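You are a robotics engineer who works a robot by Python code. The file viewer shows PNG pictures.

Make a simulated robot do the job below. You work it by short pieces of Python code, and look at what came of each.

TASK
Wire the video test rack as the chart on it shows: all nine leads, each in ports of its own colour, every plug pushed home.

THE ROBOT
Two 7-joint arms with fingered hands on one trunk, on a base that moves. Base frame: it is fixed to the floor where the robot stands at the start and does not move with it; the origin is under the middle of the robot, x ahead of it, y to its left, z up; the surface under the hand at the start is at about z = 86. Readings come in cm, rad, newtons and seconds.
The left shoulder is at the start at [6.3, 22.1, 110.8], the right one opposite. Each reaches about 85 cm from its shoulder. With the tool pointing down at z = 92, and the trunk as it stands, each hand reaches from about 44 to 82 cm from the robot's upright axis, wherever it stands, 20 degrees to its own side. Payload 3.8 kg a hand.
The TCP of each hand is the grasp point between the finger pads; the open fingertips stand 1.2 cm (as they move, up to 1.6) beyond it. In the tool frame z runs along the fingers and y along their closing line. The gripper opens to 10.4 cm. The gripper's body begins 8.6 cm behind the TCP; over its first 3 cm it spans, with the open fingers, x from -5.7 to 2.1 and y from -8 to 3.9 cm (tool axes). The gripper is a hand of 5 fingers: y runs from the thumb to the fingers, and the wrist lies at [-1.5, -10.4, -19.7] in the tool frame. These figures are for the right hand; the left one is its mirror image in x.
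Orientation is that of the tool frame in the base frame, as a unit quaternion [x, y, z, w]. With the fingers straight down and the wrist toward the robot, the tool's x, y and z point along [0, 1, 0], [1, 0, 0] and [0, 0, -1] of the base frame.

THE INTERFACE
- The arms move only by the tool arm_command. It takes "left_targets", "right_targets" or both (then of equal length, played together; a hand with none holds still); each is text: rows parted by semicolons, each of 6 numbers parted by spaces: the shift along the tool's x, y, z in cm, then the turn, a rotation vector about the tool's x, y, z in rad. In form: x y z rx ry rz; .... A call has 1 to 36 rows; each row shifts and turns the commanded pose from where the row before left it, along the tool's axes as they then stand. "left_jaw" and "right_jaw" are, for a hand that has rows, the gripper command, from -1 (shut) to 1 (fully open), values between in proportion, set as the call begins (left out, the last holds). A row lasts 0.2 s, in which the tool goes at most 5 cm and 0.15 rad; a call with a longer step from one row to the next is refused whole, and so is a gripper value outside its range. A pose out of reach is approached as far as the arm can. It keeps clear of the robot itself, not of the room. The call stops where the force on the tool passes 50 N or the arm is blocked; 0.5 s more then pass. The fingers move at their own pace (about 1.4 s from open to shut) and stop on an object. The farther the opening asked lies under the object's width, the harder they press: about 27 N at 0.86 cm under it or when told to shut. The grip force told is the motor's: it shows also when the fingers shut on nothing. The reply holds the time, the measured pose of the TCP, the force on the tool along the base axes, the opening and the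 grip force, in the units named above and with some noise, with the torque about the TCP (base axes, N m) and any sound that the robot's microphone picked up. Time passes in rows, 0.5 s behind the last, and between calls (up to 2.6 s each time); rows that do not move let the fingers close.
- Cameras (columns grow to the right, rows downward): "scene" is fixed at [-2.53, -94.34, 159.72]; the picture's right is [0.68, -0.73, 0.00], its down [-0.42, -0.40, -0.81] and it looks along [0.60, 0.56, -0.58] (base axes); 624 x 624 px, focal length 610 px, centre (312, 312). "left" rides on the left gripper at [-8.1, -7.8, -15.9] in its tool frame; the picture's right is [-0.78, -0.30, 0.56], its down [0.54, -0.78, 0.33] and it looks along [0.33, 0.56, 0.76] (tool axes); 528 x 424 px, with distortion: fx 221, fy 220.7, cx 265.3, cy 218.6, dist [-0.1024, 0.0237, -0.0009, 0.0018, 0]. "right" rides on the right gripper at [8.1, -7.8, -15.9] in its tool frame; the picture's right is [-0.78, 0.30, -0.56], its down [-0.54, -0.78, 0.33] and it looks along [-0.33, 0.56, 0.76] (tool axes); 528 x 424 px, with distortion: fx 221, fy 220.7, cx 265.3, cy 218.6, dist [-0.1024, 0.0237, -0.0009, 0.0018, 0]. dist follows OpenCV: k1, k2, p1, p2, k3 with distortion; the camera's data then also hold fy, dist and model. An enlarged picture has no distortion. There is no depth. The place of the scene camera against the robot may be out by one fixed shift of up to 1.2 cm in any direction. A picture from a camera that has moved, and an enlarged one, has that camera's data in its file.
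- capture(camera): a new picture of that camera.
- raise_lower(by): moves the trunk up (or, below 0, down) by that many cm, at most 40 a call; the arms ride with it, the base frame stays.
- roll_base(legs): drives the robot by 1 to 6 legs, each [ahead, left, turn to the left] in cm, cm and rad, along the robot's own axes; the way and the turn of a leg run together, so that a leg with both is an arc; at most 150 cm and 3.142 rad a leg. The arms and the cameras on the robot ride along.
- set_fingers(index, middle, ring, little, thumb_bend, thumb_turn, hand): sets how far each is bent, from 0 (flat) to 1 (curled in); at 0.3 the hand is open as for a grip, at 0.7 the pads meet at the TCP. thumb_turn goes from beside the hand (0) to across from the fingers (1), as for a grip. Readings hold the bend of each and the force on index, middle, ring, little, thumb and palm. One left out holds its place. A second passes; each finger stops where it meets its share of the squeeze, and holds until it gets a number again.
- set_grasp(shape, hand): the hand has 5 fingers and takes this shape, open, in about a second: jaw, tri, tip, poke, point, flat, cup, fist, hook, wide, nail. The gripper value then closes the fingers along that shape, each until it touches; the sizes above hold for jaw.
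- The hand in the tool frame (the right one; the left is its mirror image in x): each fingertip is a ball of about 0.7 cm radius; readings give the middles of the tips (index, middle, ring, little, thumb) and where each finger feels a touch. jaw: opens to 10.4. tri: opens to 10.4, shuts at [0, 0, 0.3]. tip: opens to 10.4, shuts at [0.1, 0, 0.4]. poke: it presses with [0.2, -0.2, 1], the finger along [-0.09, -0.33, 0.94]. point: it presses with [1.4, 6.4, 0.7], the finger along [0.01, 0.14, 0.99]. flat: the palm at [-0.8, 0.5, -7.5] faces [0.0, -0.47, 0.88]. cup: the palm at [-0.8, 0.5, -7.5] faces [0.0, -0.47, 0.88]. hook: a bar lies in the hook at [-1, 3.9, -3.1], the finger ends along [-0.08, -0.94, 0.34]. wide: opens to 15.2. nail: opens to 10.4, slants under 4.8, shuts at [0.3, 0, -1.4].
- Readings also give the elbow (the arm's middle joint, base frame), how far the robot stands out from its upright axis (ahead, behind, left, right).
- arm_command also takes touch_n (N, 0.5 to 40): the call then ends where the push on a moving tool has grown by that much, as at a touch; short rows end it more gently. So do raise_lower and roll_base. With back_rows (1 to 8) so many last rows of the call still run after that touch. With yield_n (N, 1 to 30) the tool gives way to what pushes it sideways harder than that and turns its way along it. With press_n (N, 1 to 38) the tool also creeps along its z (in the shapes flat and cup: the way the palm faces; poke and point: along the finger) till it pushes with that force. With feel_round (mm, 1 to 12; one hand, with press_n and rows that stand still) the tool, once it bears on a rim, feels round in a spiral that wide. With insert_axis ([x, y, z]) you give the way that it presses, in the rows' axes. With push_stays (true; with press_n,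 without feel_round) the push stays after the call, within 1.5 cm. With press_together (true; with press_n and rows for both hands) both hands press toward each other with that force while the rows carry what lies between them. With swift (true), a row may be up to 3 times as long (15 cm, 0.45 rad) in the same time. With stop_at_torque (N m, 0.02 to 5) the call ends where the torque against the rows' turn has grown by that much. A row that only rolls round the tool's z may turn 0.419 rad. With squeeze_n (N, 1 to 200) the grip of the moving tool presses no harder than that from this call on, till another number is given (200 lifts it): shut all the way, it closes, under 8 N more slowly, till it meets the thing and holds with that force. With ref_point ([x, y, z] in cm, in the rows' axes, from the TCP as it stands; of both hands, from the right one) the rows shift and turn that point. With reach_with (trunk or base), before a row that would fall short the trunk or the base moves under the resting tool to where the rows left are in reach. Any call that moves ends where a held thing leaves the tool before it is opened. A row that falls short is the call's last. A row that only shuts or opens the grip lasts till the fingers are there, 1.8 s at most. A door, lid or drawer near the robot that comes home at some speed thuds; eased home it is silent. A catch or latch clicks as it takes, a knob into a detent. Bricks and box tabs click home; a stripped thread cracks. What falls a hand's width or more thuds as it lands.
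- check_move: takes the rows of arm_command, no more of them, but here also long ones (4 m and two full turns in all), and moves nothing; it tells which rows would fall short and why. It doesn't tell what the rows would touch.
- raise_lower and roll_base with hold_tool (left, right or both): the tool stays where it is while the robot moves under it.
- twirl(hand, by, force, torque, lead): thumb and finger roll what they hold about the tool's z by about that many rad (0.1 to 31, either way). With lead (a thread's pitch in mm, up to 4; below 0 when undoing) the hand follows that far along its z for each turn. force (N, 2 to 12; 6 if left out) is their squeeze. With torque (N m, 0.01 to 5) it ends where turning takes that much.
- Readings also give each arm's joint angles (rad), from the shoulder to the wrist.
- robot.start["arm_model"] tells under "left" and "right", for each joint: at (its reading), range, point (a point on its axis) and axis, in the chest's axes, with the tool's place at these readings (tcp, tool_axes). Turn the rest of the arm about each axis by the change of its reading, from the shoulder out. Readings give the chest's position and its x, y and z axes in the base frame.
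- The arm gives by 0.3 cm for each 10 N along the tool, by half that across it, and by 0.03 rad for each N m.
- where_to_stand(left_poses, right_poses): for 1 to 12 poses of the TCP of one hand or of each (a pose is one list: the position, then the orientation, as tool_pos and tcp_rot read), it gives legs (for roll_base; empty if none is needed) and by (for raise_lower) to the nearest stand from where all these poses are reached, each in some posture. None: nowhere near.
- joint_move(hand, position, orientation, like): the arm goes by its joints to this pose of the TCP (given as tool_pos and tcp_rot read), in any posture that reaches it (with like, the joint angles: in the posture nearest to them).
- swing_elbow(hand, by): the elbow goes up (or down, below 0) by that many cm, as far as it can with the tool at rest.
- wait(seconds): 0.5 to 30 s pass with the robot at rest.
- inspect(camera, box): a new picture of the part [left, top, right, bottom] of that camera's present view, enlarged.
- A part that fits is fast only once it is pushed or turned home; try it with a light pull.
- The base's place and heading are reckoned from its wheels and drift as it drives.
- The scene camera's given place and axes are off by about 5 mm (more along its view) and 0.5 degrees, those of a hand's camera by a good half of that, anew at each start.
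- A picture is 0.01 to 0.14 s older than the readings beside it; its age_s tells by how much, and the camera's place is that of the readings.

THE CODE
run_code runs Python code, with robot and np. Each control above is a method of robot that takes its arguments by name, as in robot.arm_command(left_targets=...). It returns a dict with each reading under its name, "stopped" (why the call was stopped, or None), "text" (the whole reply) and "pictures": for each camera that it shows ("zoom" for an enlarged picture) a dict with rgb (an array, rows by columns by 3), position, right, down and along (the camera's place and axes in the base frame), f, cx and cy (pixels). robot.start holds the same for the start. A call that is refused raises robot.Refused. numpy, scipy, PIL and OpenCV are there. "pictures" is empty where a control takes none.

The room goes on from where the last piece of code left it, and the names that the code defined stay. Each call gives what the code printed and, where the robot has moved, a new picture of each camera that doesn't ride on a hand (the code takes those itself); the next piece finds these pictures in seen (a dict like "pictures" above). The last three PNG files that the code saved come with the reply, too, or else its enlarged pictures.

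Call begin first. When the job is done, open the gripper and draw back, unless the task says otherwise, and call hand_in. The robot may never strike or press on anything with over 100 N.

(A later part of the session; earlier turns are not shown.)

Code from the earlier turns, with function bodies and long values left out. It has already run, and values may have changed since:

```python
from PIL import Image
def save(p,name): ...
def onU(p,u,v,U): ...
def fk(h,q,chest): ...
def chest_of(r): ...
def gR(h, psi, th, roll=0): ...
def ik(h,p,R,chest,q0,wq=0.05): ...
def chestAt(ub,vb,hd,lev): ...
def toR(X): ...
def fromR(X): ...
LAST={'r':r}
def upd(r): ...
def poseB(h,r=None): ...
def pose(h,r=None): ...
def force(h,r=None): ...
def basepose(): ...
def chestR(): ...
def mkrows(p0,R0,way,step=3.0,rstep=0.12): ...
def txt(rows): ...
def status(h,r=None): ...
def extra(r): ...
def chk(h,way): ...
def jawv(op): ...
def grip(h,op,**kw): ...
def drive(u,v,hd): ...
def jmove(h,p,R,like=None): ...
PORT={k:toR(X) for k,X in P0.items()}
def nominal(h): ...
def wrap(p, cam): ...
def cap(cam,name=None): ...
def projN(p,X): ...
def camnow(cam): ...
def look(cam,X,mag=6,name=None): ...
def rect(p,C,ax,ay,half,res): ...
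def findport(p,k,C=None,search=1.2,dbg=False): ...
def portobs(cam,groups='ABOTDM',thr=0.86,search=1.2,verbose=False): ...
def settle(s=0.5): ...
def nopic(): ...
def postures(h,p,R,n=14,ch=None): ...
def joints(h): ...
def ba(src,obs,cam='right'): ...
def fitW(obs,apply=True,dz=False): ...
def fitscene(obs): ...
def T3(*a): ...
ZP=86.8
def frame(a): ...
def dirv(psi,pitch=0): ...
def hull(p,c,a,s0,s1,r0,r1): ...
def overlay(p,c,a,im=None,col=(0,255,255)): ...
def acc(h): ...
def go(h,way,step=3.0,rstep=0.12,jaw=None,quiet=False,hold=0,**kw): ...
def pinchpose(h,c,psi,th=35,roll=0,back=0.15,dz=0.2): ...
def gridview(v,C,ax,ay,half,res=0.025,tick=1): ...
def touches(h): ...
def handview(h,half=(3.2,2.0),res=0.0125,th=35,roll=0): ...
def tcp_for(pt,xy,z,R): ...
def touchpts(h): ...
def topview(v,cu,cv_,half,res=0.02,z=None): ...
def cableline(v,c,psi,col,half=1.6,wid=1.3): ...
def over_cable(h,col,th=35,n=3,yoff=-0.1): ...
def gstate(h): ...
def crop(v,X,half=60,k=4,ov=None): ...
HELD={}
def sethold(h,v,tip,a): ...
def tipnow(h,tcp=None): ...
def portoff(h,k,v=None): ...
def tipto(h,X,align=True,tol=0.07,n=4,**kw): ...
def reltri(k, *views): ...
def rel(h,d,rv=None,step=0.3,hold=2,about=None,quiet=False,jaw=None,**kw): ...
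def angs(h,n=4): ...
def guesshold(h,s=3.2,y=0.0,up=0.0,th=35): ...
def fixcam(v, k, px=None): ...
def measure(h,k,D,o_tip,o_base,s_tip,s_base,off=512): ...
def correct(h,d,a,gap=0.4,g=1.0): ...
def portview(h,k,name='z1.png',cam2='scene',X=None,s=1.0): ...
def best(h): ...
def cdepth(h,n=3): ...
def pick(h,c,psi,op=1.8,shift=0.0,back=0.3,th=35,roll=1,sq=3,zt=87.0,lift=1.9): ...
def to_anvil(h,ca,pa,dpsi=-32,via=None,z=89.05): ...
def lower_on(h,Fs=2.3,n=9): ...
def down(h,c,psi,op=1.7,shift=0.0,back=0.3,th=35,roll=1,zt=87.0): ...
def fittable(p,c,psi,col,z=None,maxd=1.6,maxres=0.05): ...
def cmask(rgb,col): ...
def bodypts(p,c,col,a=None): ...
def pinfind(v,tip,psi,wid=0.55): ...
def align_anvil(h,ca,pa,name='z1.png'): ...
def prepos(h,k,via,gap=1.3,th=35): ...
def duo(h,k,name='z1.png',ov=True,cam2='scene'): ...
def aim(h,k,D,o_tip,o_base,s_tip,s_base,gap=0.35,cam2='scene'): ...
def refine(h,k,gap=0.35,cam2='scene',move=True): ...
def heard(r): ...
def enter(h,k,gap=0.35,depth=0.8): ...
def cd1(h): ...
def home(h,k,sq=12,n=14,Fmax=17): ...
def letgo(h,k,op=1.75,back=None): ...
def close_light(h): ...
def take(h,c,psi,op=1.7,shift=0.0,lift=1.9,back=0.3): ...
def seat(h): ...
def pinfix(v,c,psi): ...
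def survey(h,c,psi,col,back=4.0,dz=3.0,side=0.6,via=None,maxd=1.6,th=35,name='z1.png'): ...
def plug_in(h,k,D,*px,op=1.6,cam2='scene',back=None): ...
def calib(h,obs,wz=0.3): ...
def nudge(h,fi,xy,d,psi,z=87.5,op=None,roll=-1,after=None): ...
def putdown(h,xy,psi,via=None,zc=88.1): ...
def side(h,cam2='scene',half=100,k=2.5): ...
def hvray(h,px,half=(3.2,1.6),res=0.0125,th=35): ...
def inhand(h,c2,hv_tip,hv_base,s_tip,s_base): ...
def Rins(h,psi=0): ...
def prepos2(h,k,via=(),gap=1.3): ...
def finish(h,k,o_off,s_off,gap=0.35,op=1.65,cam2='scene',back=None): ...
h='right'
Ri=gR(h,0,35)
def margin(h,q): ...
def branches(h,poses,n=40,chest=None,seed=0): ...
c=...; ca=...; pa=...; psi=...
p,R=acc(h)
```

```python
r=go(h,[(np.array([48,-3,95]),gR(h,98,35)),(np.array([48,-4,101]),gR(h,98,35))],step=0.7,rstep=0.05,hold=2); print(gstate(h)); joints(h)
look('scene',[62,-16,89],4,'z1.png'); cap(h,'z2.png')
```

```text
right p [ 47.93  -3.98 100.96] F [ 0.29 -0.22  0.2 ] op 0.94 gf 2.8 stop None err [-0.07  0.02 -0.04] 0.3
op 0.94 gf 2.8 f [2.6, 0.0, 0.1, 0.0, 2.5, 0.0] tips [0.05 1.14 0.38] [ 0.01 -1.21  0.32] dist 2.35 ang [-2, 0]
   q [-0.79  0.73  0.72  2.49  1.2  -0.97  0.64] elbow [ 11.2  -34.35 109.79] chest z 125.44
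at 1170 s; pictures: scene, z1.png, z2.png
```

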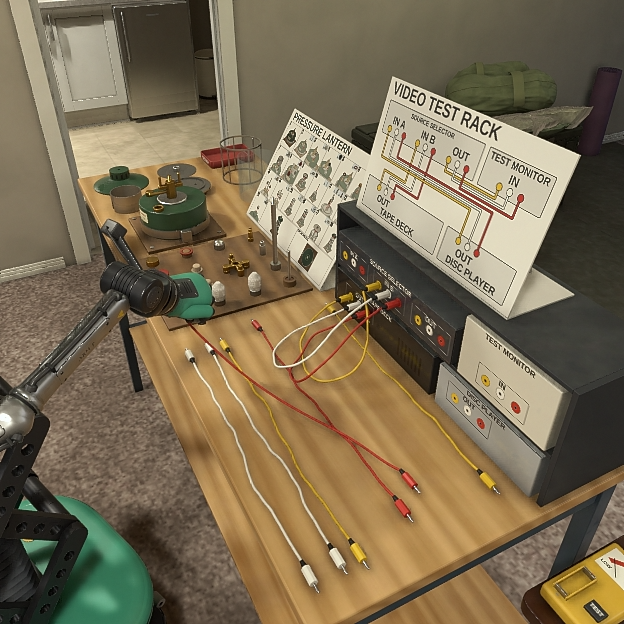

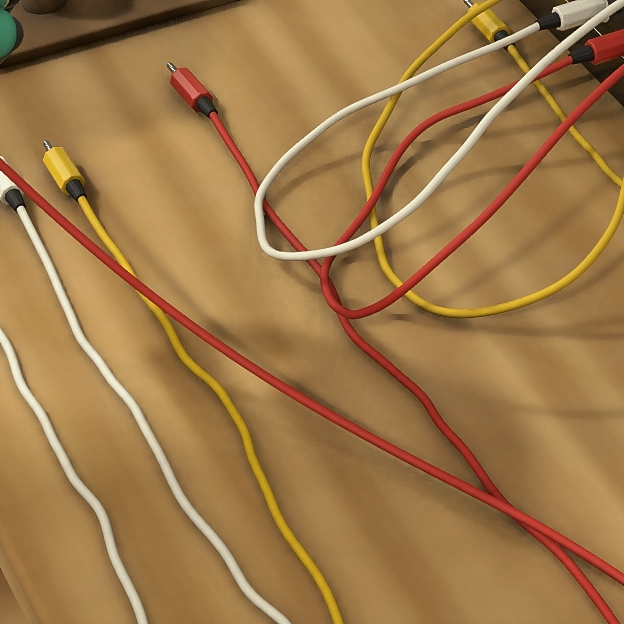

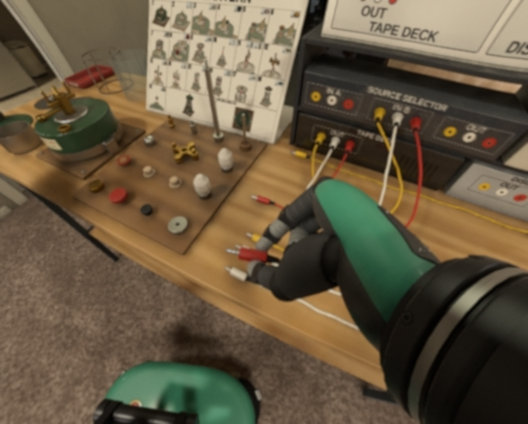

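```python
k='Ar'
way=[(np.array([58,-3,103.5]),gR(h,88,35)),(np.array([67,-3,103.5]),gR(h,55,35)),(np.array([73,-4,102]),gR(h,22,35))]
print(chk(h,way+[(PORT['Ar']+[1.4,0,0]-Ri@HELD[h][0],Ri)]))
r=go(h,way,step=0.8,rstep=0.05,hold=2); print(gstate(h)); joints(h)
look('scene',[70,-14,93],2.4,'z2.png')
if not r['stopped'] and min(LAST['r'][h+'_finger forces'][i] for i in (0,4))>1:
    prepos(h,k,via=[]); joints(h)
    D=duo(h,k)
```

```text
every row is in reach
right fingertips at the last pose, as now bent (base frame): [[75.9, -33.8, 99.0], [72.5, -30.9, 103.0], [71.0, -30.1, 102.7], [69.9, -29.6, 102.6], [76.5, -31.4, 99.0]]
right p [ 72.96  -3.99 102.  ] F [-0.29  0.22  0.8 ] op 0.94 gf 3.1 stop None err [-0.04  0.01 -0.  ] 0.46
op 0.94 gf 3.1 f [2.6, 0.0, 0.0, 0.1, 2.6, 0.0] tips [0.05 1.14 0.38] [ 0.01 -1.21  0.32] dist 2.35 ang [5, -2]
   q [ 0.58  0.71 -0.45  1.82  0.04 -1.72  2.05] elbow [ 36.15 -21.71 106.79] chest z 125.25
right p [79.31 -4.89 99.33] F [ 0.06  0.13 -0.7 ] op 0.94 gf 3.1 stop None err [ 0.14 -0.13  0.09] 0.31
op 0.94 gf 3.1 f [2.6, 0.1, 0.0, 0.0, 2.6, 0.1] tips [0.05 1.14 0.38] [ 0.01 -1.21  0.32] dist 2.35 ang [5, 2]
   q [ 0.84  0.45 -0.52  1.29 -0.18 -1.77  2.25] elbow [ 40.68 -13.45 108.04] chest z 125.25
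at 1181 s; pictures: scene, z2.png, z1.png
```

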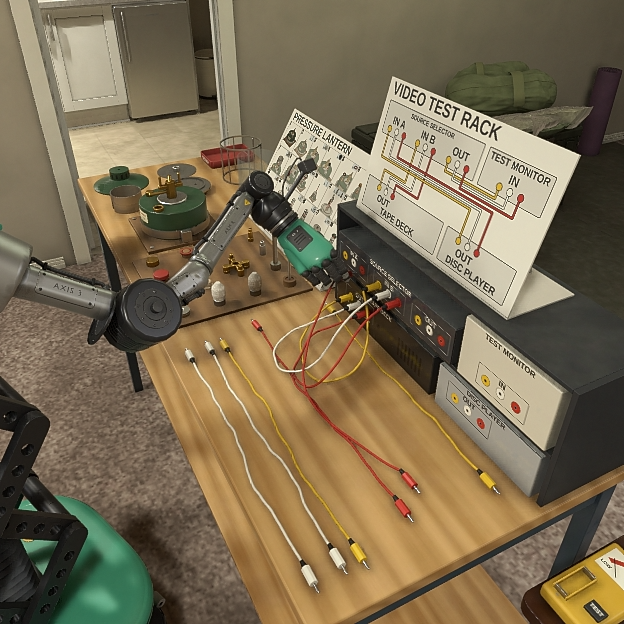

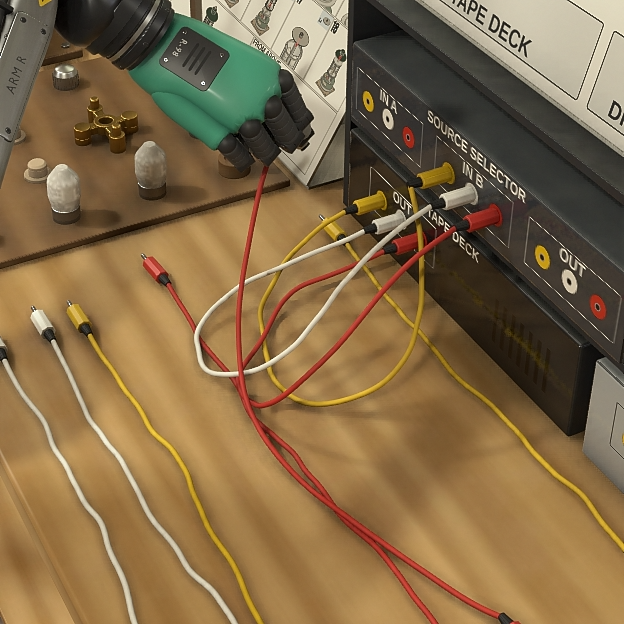

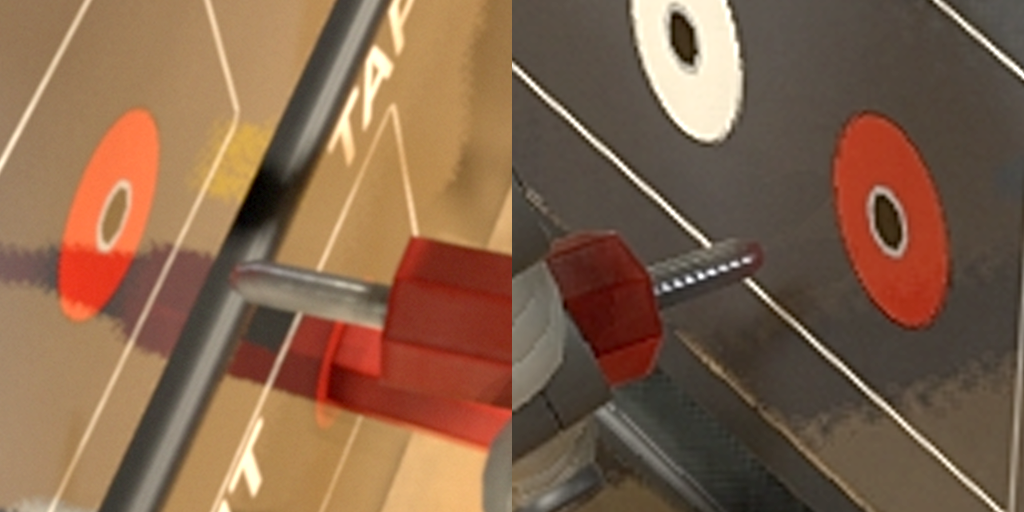

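```python
try:
    ok=plug_in(h,k,D,(229,277),(388,308),(763,255),(654,290),op=1.7)
    print(ok)
except Exception as e: print('ERR',e)
```

```text
tip-hole [-1.07  0.18 -0.12] miss 0.00 yaw 4.8 pitch -1.4 camfix [-0.06  0.07 -0.05] [ 0. -0. -0.]
in tool (array([ 2.64, -0.41,  2.12]), array([ 0.8 , -0.09,  0.59]))
   [79.77 -4.82 99.34] F [ 0.77 -0.68  0.6 ] 2.6 2.7
refined tip-hole [-0.65 -0.   -0.03] miss 0.04 match [0.52 0.49]
ERR refine doubtful
at 1183 s; pictures: scene, z1.png
```

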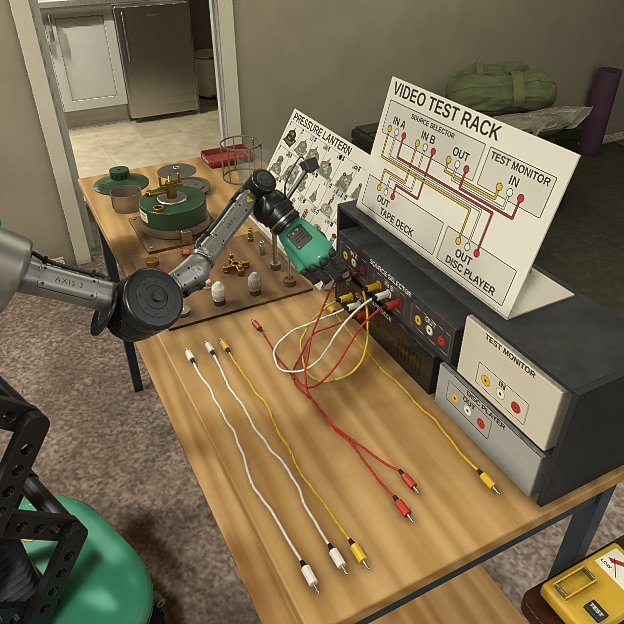

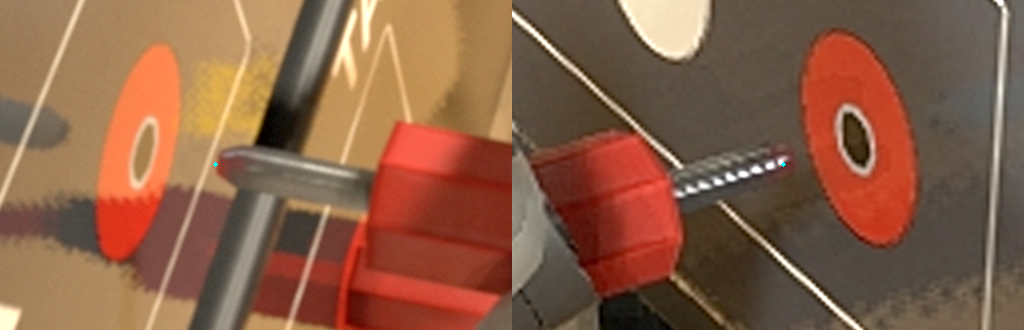

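```python
try:
    print(finish(h,k,(71,11),(-63,20),op=1.7))
except Exception as e: print('ERR',e)
```

```text
tip-hole [-0.59 -0.02 -0.  ] res [ 0.01  0.01  0.01 -0.  ]
  depth -0.15 [ 1.05 -0.27  0.3 ] 2.6 2.6
  depth 0.05 [-0.54  0.34 -0.3 ] 2.6 2.6
  depth 0.25 [ 0.19 -0.25 -0.5 ] 2.8 2.6
  depth 0.45 [-1.21  0.42 -0.3 ] 2.8 2.6
  depth 0.65 [-3.67 -0.13 -0.3 ] 5.4 5.3
op 0.80 gf 6.0 f [5.4, 0.0, 0.0, 0.1, 5.3, 0.0] tips [0.15 1.11 0.4 ] [ 0.   -1.14  0.22] dist 2.26 ang [0, 8] 0.27515249999999997
   [-4.01 -0.35  0.  ] 11.6 11.9 0.21
   [-2.22  0.59 -0.2 ] 11.6 11.7 0.19
   [-3.65  0.73 -0.2 ] 11.7 11.9 0.23
   [-6.72  0.71  0.1 ] 11.9 12.1 0.19
   [-7.31  0.29 -0.5 ] 11.6 12.1 0.21
   [-8.24  0.81 -0.3 ] 11.4 12.2 0.17
   [-10.82   0.01  -0.8 ] 11.8 12.1 0.26
  ! ['heard: snap']
   [-9.03  0.95  0.1 ] 11.0 12.6 0.23
 open [-0.18  1.1  -1.  ] [0.1, 0.1, 0.0, 0.0, 0.0, 0.0]
True
at 1214 s; pictures: scene, z1.png, z2.png, z3.png
```

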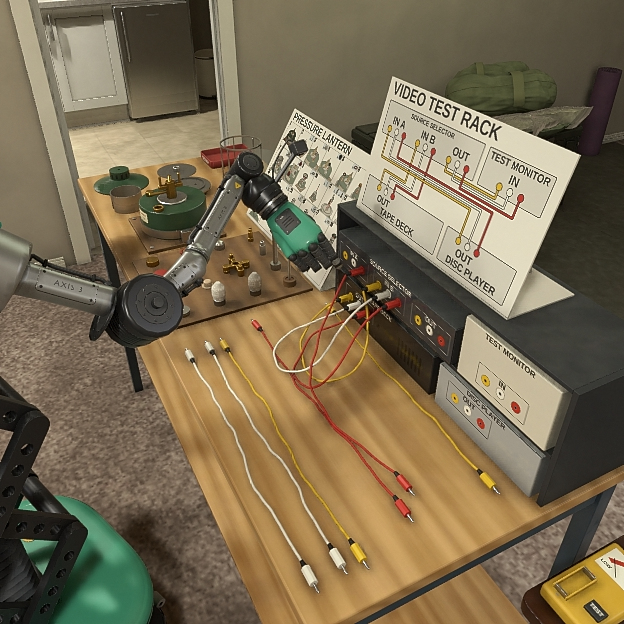

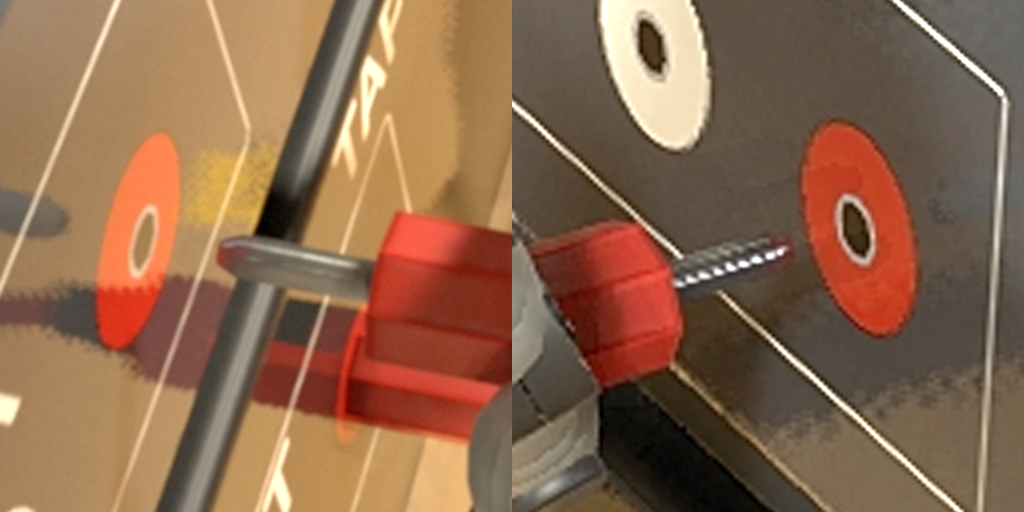

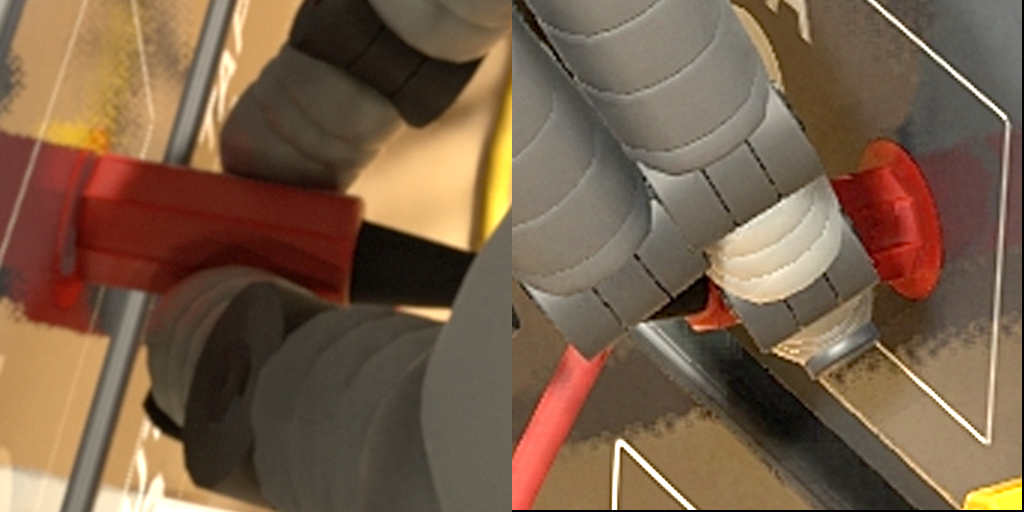

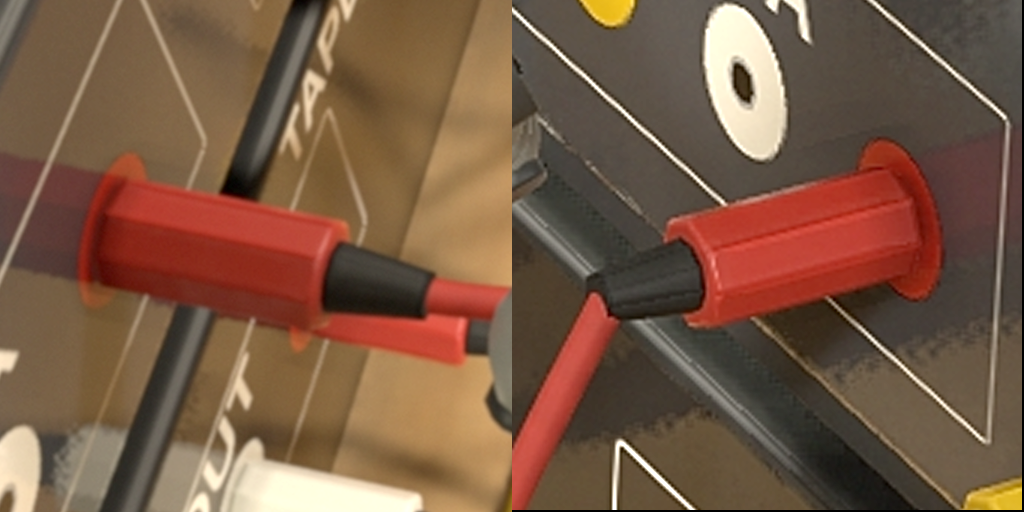

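```python
p,R=acc(h)
go(h,[(p+[-3,0,2],R),(np.array([68,-1,104]),gR(h,50,35)),(np.array([60,0,100]),gR(h,85,35))],step=2,rstep=0.1,hold=1); joints(h)
look('scene',[70,-12,92],3.5,'z3.png')
try:
    c,psi=survey(h,[54,1.5],90,'w',back=3.0,dz=4.0); joints(h)
    v=look(h,[56.8,0.8,ZP],4.5); ca,pa=fittable(v,[56.8,0.8],90,'y'); ca=pinfix(v,ca,pa)
    Image.fromarray(overlay(v,ca,dirv(pa))).save('z2.png'); print(c,psi,ca,pa)
except Exception as e: print('ERR',e)
```

```text
right p [ 60.03   0.13 100.08] F [0.22 0.29 0.4 ] op 1.62 gf 0.0 stop None err [0.03 0.13 0.08] 0.42
   q [-0.22  0.98  0.17  2.21  0.81 -0.96  1.15] elbow [ 24.08 -33.58 109.17] chest z 125.45
plug w [53.98  1.47 86.8 ] psi 89.6 res 0.030
  pin says -0.02
   q [-0.59  0.86  0.25  2.24  0.77 -0.71  0.94] elbow [ 16.63 -34.11 108.51] chest z 125.43
plug y [56.83  0.78 86.8 ] psi 90.4 res 0.015
  pin says 0.04
[53.98  1.45 86.8 ] 89.63598699699125 [56.83  0.82 86.8 ] 90.43518155888167
at 1220 s; pictures: scene, z3.png, z1.png, z2.png
```

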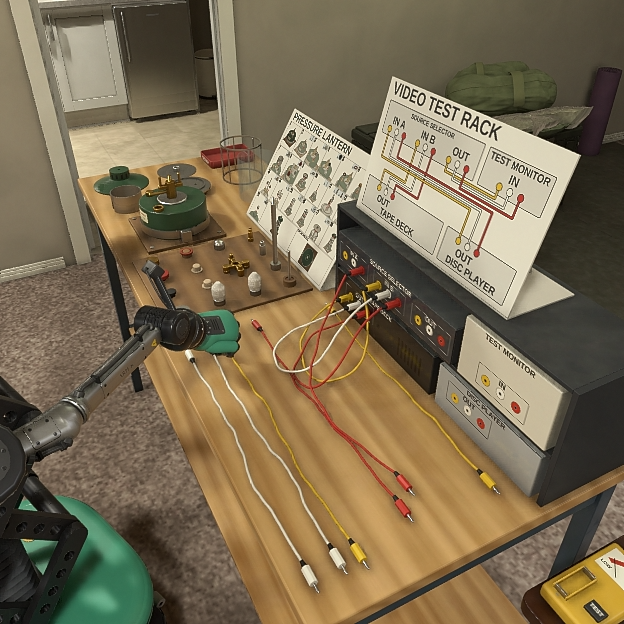

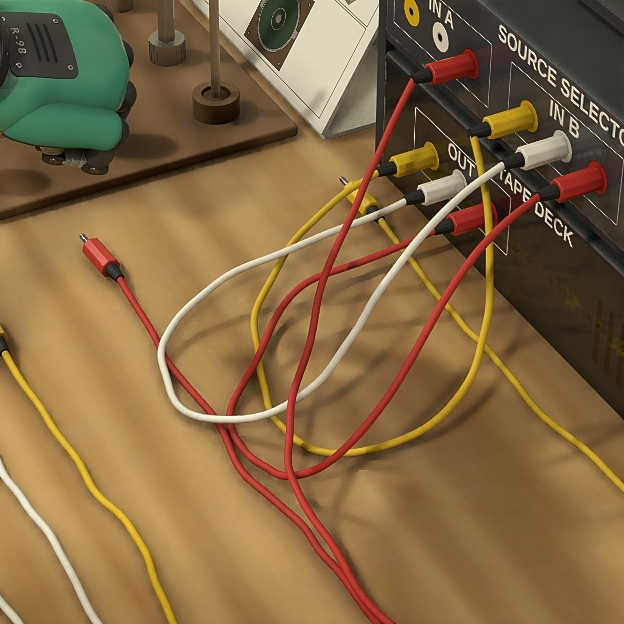

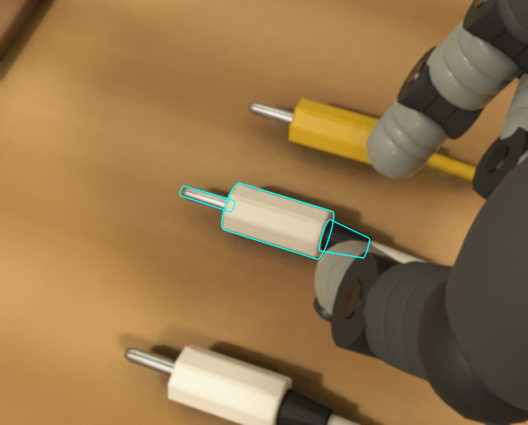

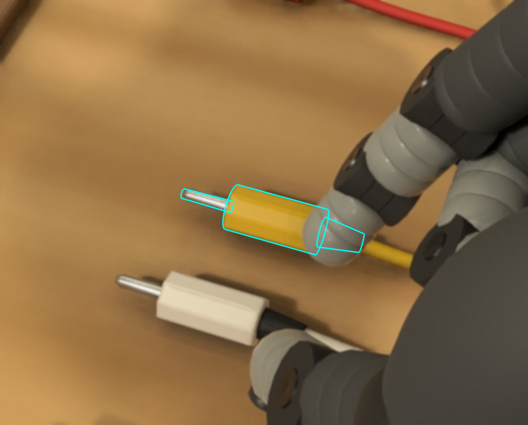

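```python
try:
    take(h,c,psi,op=1.65,shift=-0.05)
    v=look(h,ca,4.5); save(v,'z1.png')
except Exception as e: print('ERR',e)
```

```text
! ["stopped in row 7 (right hand): the force on the tool changed by as much as was asked; the commanded pose now lies on the row's line, as far along as the tool got"]
 down z 87.19 [0.12 0.26 1.3 ] [0.9, 0.1, 0.0, 0.0, 0.5, 0.1]
 close 0.7 [-0.57  0.12  2.3 ] op 1.17 gf 3.1 f [1.7, 0.1, 0.0, 0.0, 2.9, 0.1] tips [0.13 1.14 0.46] [ 0.08 -1.32  0.33] dist 2.46 ang [5, 56] 0.5223574999999999
 held op 1.16 gf 2.7 f [1.9, 0.0, 0.1, 0.1, 1.6, 0.1] tips [0.13 1.14 0.46] [-0.01 -1.19  0.31] dist 2.34 ang [5, 13] 0.3925075
at 1230 s; pictures: scene, z2.png, z1.png
```

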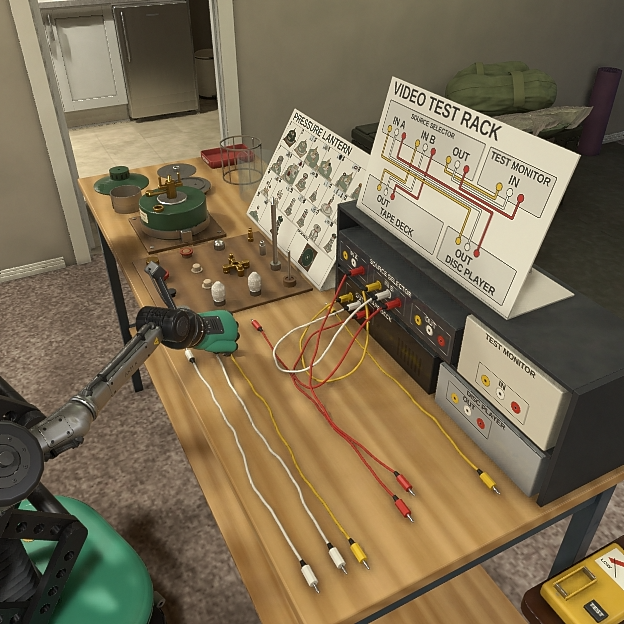

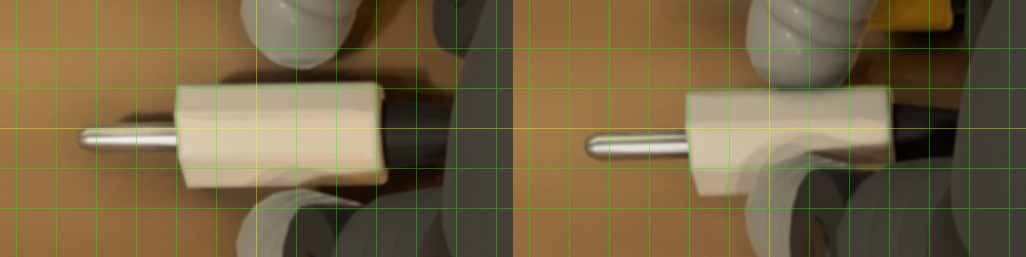

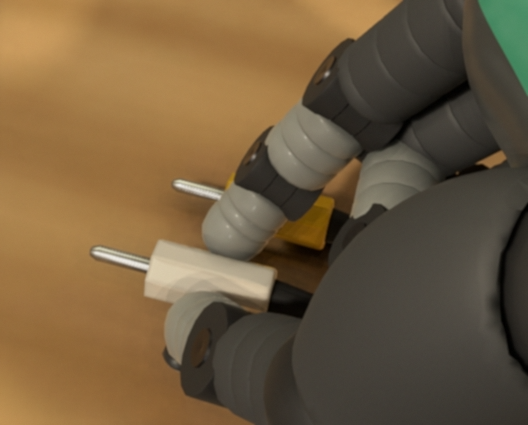

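```python
try:
    im=to_anvil(h,ca,pa,dpsi=-25); align_anvil(h,ca,pa); cd=cdepth(h,2); print(gstate(h),cd); joints(h)
    if cd is not None and cd<0.6: seat(h)
except Exception as e: print('ERR',e)
print(best(h)[0],gstate(h))
```

```text
over anvil [ 0.02  0.12 -0.03] op 1.41 gf 3.3 f [1.7, 0.1, 0.0, 0.0, 1.5, 0.0] tips [-0.02  1.06  0.29] [ 0.09 -1.25  0.21] dist 2.31 ang [10, 16]
 anvil off [ 0.03 -0.21  0.  ]
 anvil off [0.08 0.03 0.  ]
op 1.17 gf 2.8 f [1.6, 0.1, 0.1, 0.0, 1.6, 0.0] tips [-0.02  1.06  0.29] [ 0.09 -1.23  0.33] dist 2.29 ang [12, 19] 0.4033574999999999
   q [-0.34  0.46  0.03  2.22  0.1  -0.99  1.32] elbow [ 15.08 -24.64 100.14] chest z 125.49
 on anvil i 2 z 88.47 [-0.6   0.21  2.8 ] op 1.02 gf 3.0 f [2.5, 0.0, 0.0, 0.0, 2.3, 0.1] tips [0.13 1.3  0.45] [ 0.08 -1.08  0.31] dist 2.38 ang [13, 27]
   [ 0.38 -0.18  3.3 ] 2.5 0.39517333333333327
   [ 0.24 -0.98  3.3 ] 2.8 0.30067333333333335
   [-0.02  0.95  3.8 ] 2.8 0.26897499999999996
 seated op 1.16 gf 3.6 f [2.1, 0.0, 0.0, 0.0, 2.1, 0.0] tips [0.08 1.17 0.41] [ 0.07 -1.24  0.32] dist 2.41 ang [1, 10] 0.33536999999999995
[56.91  0.46 89.05] op 1.16 gf 3.6 f [2.1, 0.0, 0.0, 0.0, 2.1, 0.0] tips [0.08 1.17 0.41] [ 0.07 -1.24  0.32] dist 2.41 ang [0, 10]
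at 1254 s; pictures: scene, z1.png, z3.png
```

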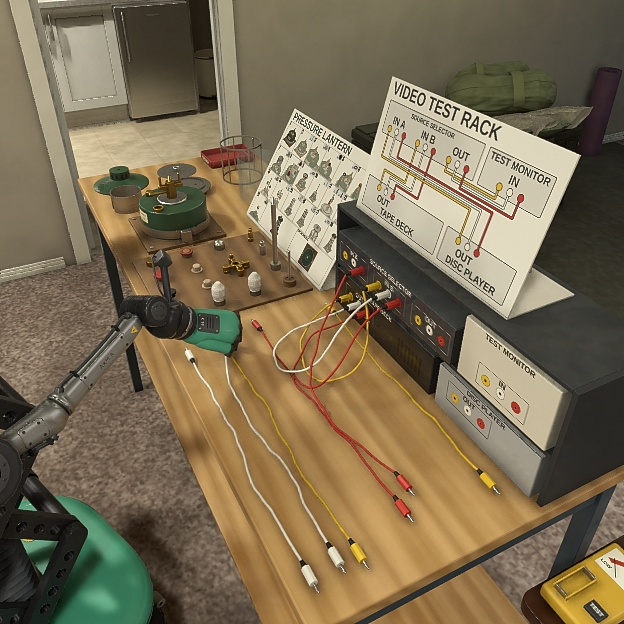

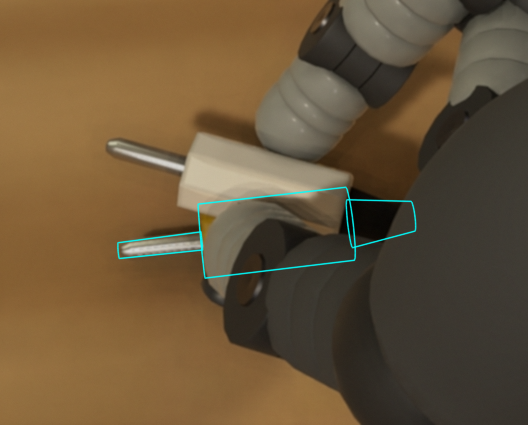

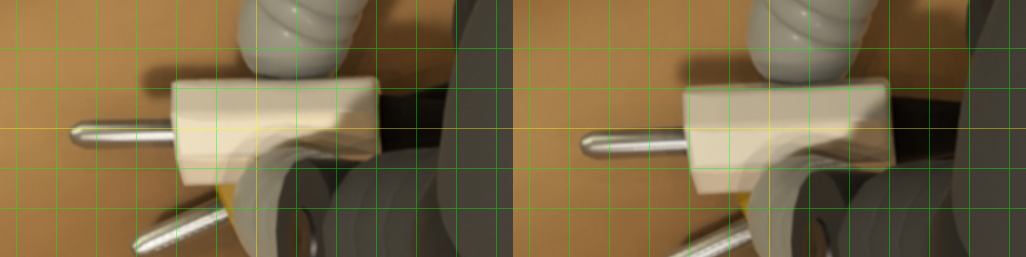

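```python
def seat(h,thr=0.25,Fmax=10,n=10):
    F=lower_on(h); ims=[handview(h,half=(3.2,1.6))]
    if F<1.5: raise RuntimeError('no anvil contact')
    for i in range(n):
        r=rel(h,[0,0,-0.08],step=0.08,hold=5,quiet=True); cd=cdepth(h,3); print('  ',force(h),LAST['r'][h+'_finger forces'][0],cd)
        if cd is None or cd<thr or force(h)[2]>Fmax: break
    r=rel(h,[0,0,1.0],step=0.2,hold=2,quiet=True); cd=cdepth(h,4); print(' seated',gstate(h),cd); ims.append(handview(h,half=(3.2,1.6)))
    Image.fromarray(np.hstack(ims)).save('z3.png')
    if cd is None or abs(cd-0.2)>0.11: raise RuntimeError('not seated')
    grip(h,0.3,squeeze_n=6)
try:
    print(cdepth(h,4),gstate(h)); seat(h,thr=0.24)
except Exception as e: print('ERR',e)
print(best(h)[0],gstate(h))
```

```text
0.30186625 op 1.16 gf 2.5 f [2.0, 0.0, 0.1, 0.0, 2.2, 0.0] tips [0.08 1.17 0.41] [ 0.07 -1.24  0.32] dist 2.41 ang [1, 6]
 on anvil i 4 z 88.25 [-0.18 -0.38  3.  ] op 1.05 gf 5.8 f [5.1, 0.1, 0.0, 0.0, 5.2, 0.0] tips [0.13 1.15 0.27] [ 0.22 -1.19  0.32] dist 2.34 ang [13, 8]
   [0.34 0.54 3.2 ] 5.3 0.226485
 seated op 1.18 gf 2.9 f [2.0, 0.0, 0.1, 0.1, 2.0, 0.0] tips [0.06 1.12 0.36] [ 0.16 -1.22  0.31] dist 2.34 ang [3, 14] 0.33692750000000005
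ERR not seated
[56.87  0.5  89.01] op 1.18 gf 2.9 f [2.0, 0.0, 0.1, 0.1, 2.0, 0.0] tips [0.06 1.12 0.36] [ 0.16 -1.22  0.31] dist 2.34 ang [3, 14]
at 1270 s; pictures: scene, z3.png
```

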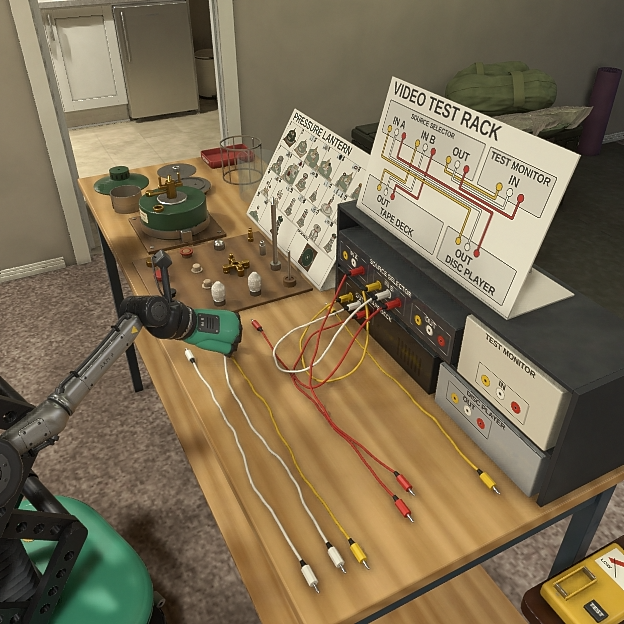

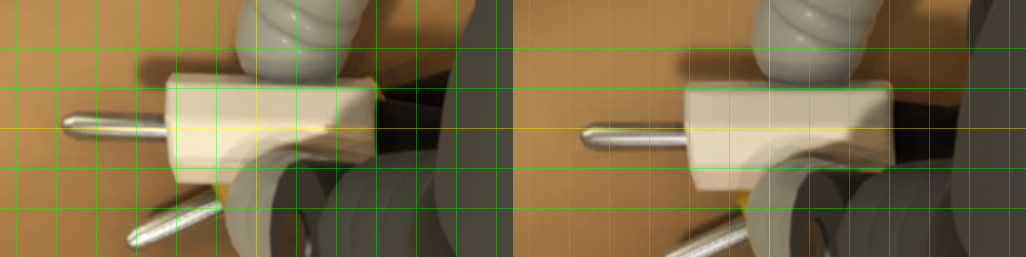

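```python
try:
    align_anvil(h,ca,pa)
    seat(h,thr=0.14,n=5)
except Exception as e: print('ERR',e)
print(best(h)[0],gstate(h))
```

```text
anvil off [0.05 0.01 0.  ]
 on anvil i 4 z 88.20 [0.24 0.83 4.1 ] op 0.96 gf 5.8 f [4.9, 0.0, 0.0, 0.0, 5.4, 0.0] tips [0.16 1.06 0.42] [ 0.08 -1.19  0.29] dist 2.26 ang [-4, 2]
   [-0.32  0.31  2.4 ] 5.1 0.28945
   [-1.15 -0.94  4.7 ] 5.6 0.2738866666666666
   [-0.94 -0.33  6.1 ] 5.8 0.2654283333333334
   [-1.11  0.14  7.2 ] 5.8 0.26650166666666664
   [-0.37 -0.45  7.9 ] 6.3 0.2846783333333333
 seated op 1.23 gf 3.3 f [1.9, 0.0, 0.1, 0.0, 1.9, 0.0] tips [0.09 1.26 0.37] [ 0.08 -1.25  0.19] dist 2.52 ang [4, 11] 0.29769249999999997
[56.81  0.46 88.58] op 1.23 gf 3.5 f [2.0, 0.1, 0.1, 0.0, 1.9, 0.1] tips [0.09 1.26 0.37] [ 0.08 -1.25  0.19] dist 2.52 ang [8, 15]
at 1296 s; pictures: scene, z1.png, z3.png
```

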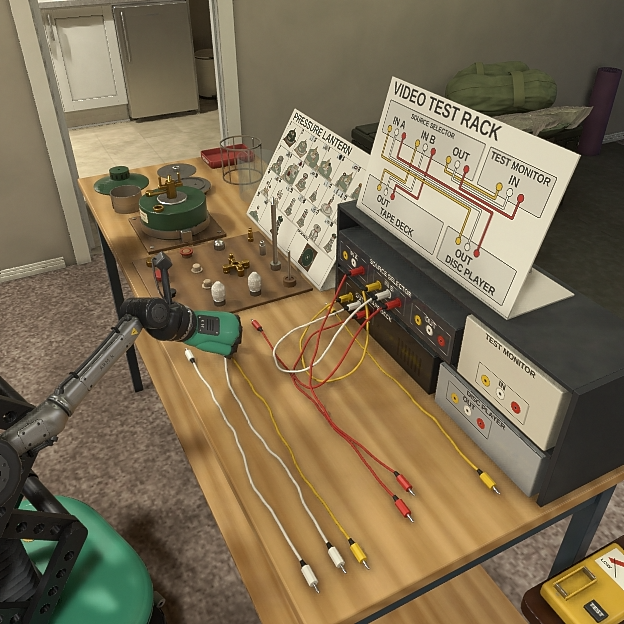

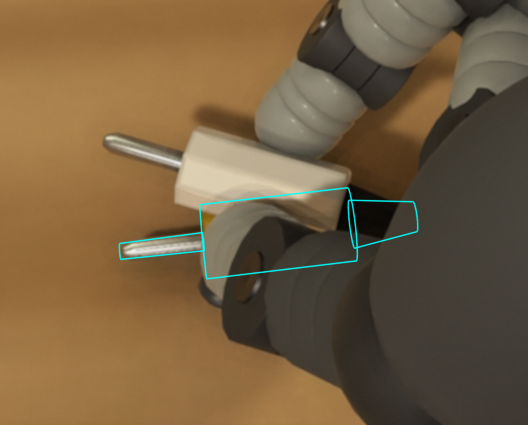

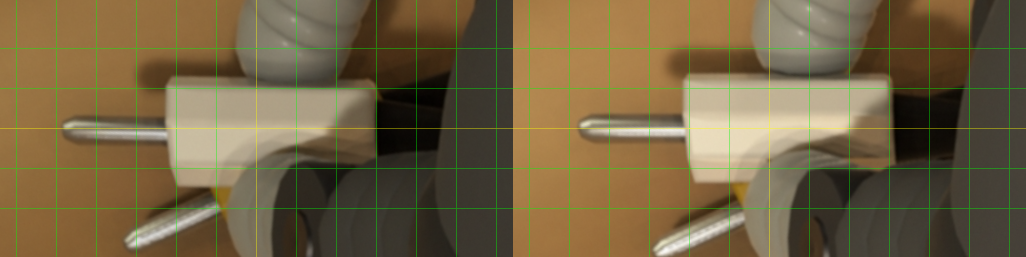

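```python
k='Aw'
p,R=acc(h)
r=go(h,[(p+[0,0,2.5],R),(np.array([57,-1,97]),gR(h,80,35))],step=0.7,rstep=0.05,hold=2); print(gstate(h))
way=[(np.array([60,-1,104]),gR(h,82,35)),(np.array([67,-1,104]),gR(h,55,35)),(np.array([73,-1.2,102]),gR(h,22,35))]
r=go(h,way,step=0.8,rstep=0.05,hold=2); print(gstate(h)); joints(h)
look('scene',[70,-14,93],2.4,'z2.png')
if not r['stopped'] and min(LAST['r'][h+'_finger forces'][i] for i in (0,4))>1:
    prepos(h,k,via=[]); joints(h)
    D=duo(h,k)
```

```text
right p [56.81 -0.99 96.93] F [ 0.14 -0.69 -0.9 ] op 1.05 gf 3.1 stop None err [-0.19  0.01 -0.07] 0.44
op 1.05 gf 3.1 f [2.0, 0.0, 0.1, 0.0, 2.0, 0.0] tips [0.09 1.26 0.37] [ 0.13 -1.25  0.36] dist 2.51 ang [-3, 0]
right p [ 73.15  -1.42 102.03] F [-0.94  1.15 -0.4 ] op 1.08 gf 3.1 stop None err [ 0.15 -0.22  0.03] 0.18
op 1.08 gf 3.1 f [2.1, 0.0, 0.0, 0.0, 2.1, 0.1] tips [0.09 1.26 0.37] [ 0.13 -1.25  0.36] dist 2.51 ang [0, 0]
   q [ 0.56  0.52 -0.36  1.78 -0.14 -1.74  1.93] elbow [ 35.95 -17.04 104.02] chest z 125.48
right p [79.17 -1.75 99.39] F [-0.39 -1.3   0.  ] op 1.07 gf 3.0 stop None err [ 0.   -0.19  0.16] 0.41
op 1.07 gf 3.0 f [2.2, 0.1, 0.1, 0.0, 2.1, 0.0] tips [0.09 1.26 0.37] [ 0.13 -1.25  0.36] dist 2.51 ang [6, 0]
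   q [ 0.84  0.3  -0.42  1.22 -0.35 -1.76  2.19] elbow [ 40.12  -8.97 107.49] chest z 125.48
at 1310 s; pictures: scene, z2.png, z1.png
```

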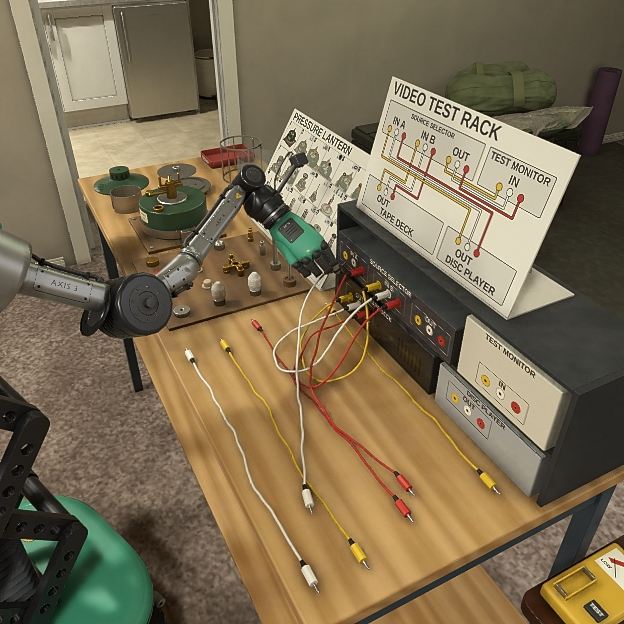

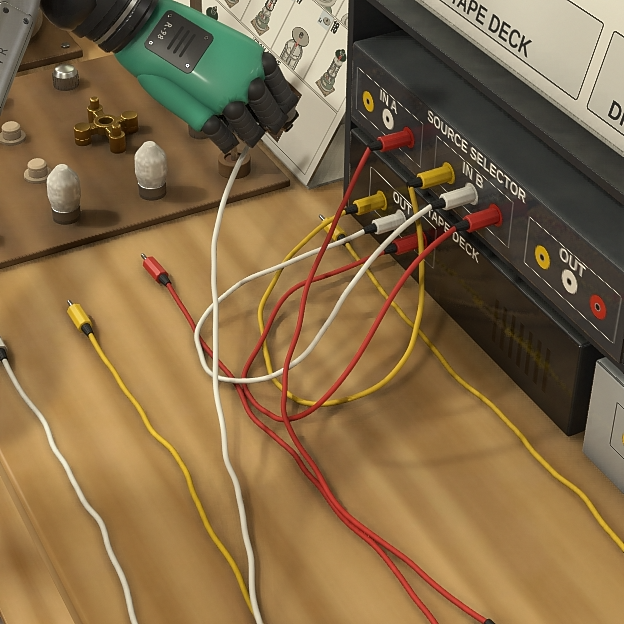

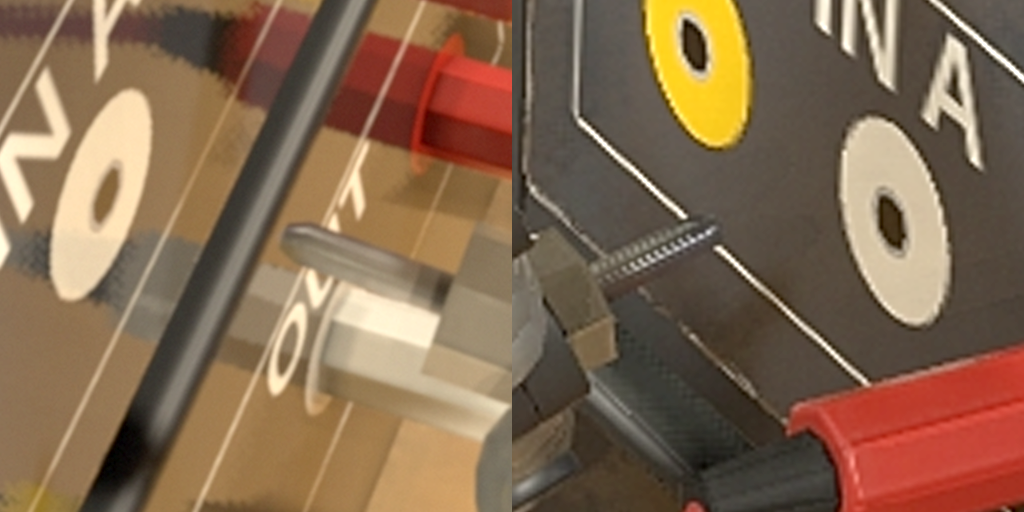

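```python
def step1(h,k,D,*px,gap=0.6,cam2='scene'):
    d,a=measure(h,k,D,*px)
    if abs(a[0])<0.92: raise RuntimeError('plug badly skewed')
    correct(h,d,a,gap=gap); print(gstate(h)); joints(h); return duo(h,k,cam2=cam2)
def step2(h,k,D,*px,gap=0.35,op=1.65,back=None,maxang=5):
    d,a=measure(h,k,D,*px); ang=np.degrees(np.arccos(a[0]))
    if np.hypot(d[1],d[2])>0.4 or ang>maxang: print('NOT ALIGNED'); return None
    rel(h,np.array([-gap,0,0])-d,step=0.15,quiet=True); s=enter(h,k)
    if s<0.55: print('ENTRY STOPPED EARLY'); return False
    if not home(h,k): print('NO SNAP'); return False
    letgo(h,k,op=op,back=back); return True
try:
    D=step1(h,k,D,(281,240),(444,296),(722,228),(602,283))
except Exception as e: print('ERR',e)
```

```text
tip-hole [-1.59  0.09  0.32] miss 0.01 yaw 1.6 pitch 9.4 camfix [-0.1   0.2  -0.13] [ 0. -0. -0.]
in tool (array([ 2.64, -0.24,  1.54]), array([ 0.9 , -0.03,  0.43]))
   [80.08 -1.64 99.44] F [-0.7   0.18  0.5 ] 2.2 2.2
op 1.07 gf 3.0 f [2.2, 0.0, 0.0, 0.0, 2.2, 0.0] tips [0.09 1.26 0.37] [ 0.13 -1.25  0.36] dist 2.51 ang [12, 5]
   q [ 1.    0.24 -0.4   0.96 -0.32 -1.79  2.1 ] elbow [ 42.06  -6.34 110.75] chest z 125.48
at 1312 s; pictures: scene, z1.png
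```

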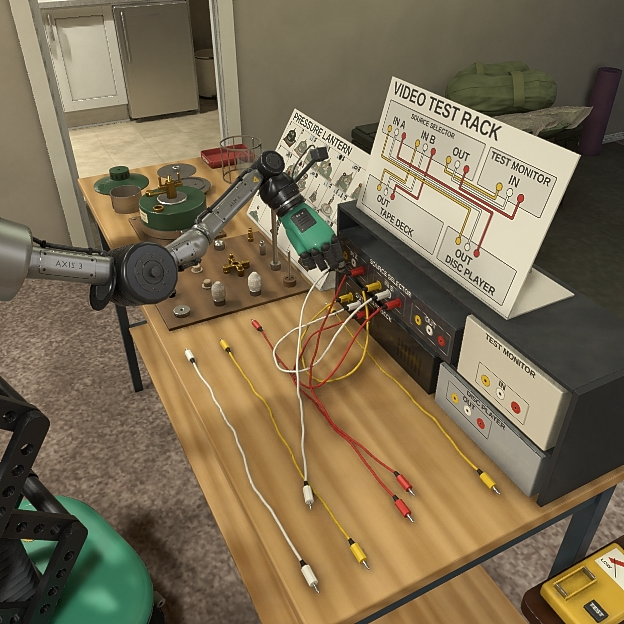

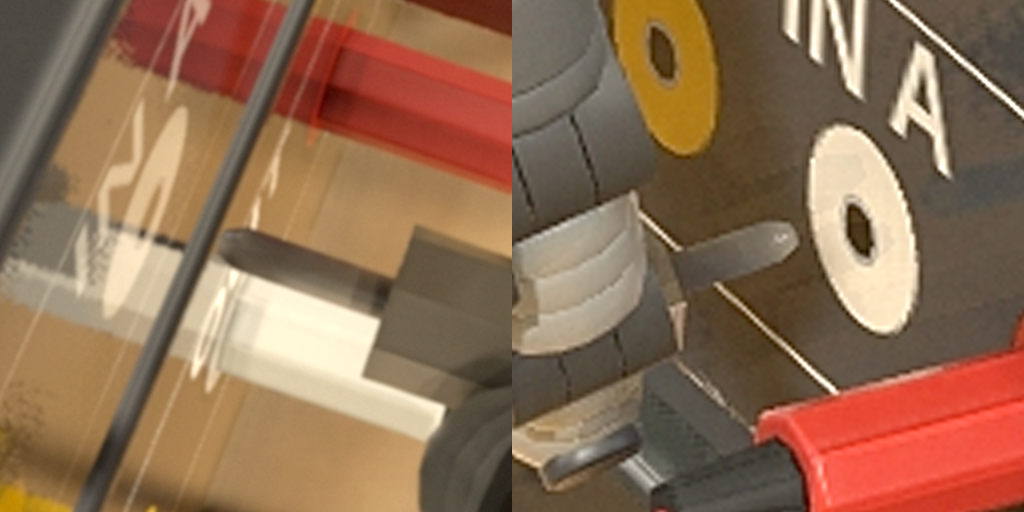

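```python
try:
    d,a=measure(h,k,D,(219,244),(384,297),(800,237),(680,273))
    d2=reltri(k,(D[0],(146,213),(219,244)),(D[1],(857,229),(800,237)))
    if np.degrees(np.arccos(a[0]))<5: print(finish(h,k,(73,31),(-57,8),op=1.65))
except Exception as e: print('ERR',e)
```

```text
tip-hole [-0.6   0.03  0.06] miss 0.03 yaw 1.2 pitch 0.5 camfix [-0.03  0.01 -0.01] [-0.  0.  0.]
in tool (array([ 2.67, -0.29,  1.46]), array([ 0.91, -0.05,  0.42]))
tip-hole [-0.57  0.04  0.04] res [-0.04 -0.04 -0.05  0.01]
tip-hole [-0.57  0.04  0.04] res [-0.04 -0.04 -0.05  0.01]
  depth -0.15 [-0.41 -0.04 -1.2 ] 2.3 2.2
  depth 0.05 [ 0.21  0.6  -0.9 ] 2.4 2.2
  depth 0.25 [0.34 0.54 0.4 ] 2.3 2.2
  depth 0.45 [-1.92 -0.25  0.1 ] 2.4 2.4
  depth 0.65 [-2.88  0.05 -0.4 ] 4.7 4.4
op 1.04 gf 5.8 f [4.7, 0.0, 0.1, 0.0, 4.4, 0.0] tips [0.15 1.1  0.44] [-0.01 -1.26  0.37] dist 2.37 ang [10, -2] 0.323505
   [-4.59  0.08  0.5 ] 10.1 10.8 0.34
   [-5.09  0.01  0.  ] 10.3 10.6 0.34
   [-6.04 -0.01  0.7 ] 10.0 10.7 0.39
   [-6.57 -0.62  1.5 ] 10.6 11.2 0.27
   [-10.22   0.43  -0.7 ] 10.4 11.1 0.34
   [-10.48   0.86   1.5 ] 10.1 11.5 0.33
   [-10.71   0.89   1.5 ] 9.4 11.2 0.32
   [-4.58  1.25  5.5 ] 3.7 5.0 0.43
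NO SNAP
False
at 1336 s; pictures: scene, z1.png, z2.png
```

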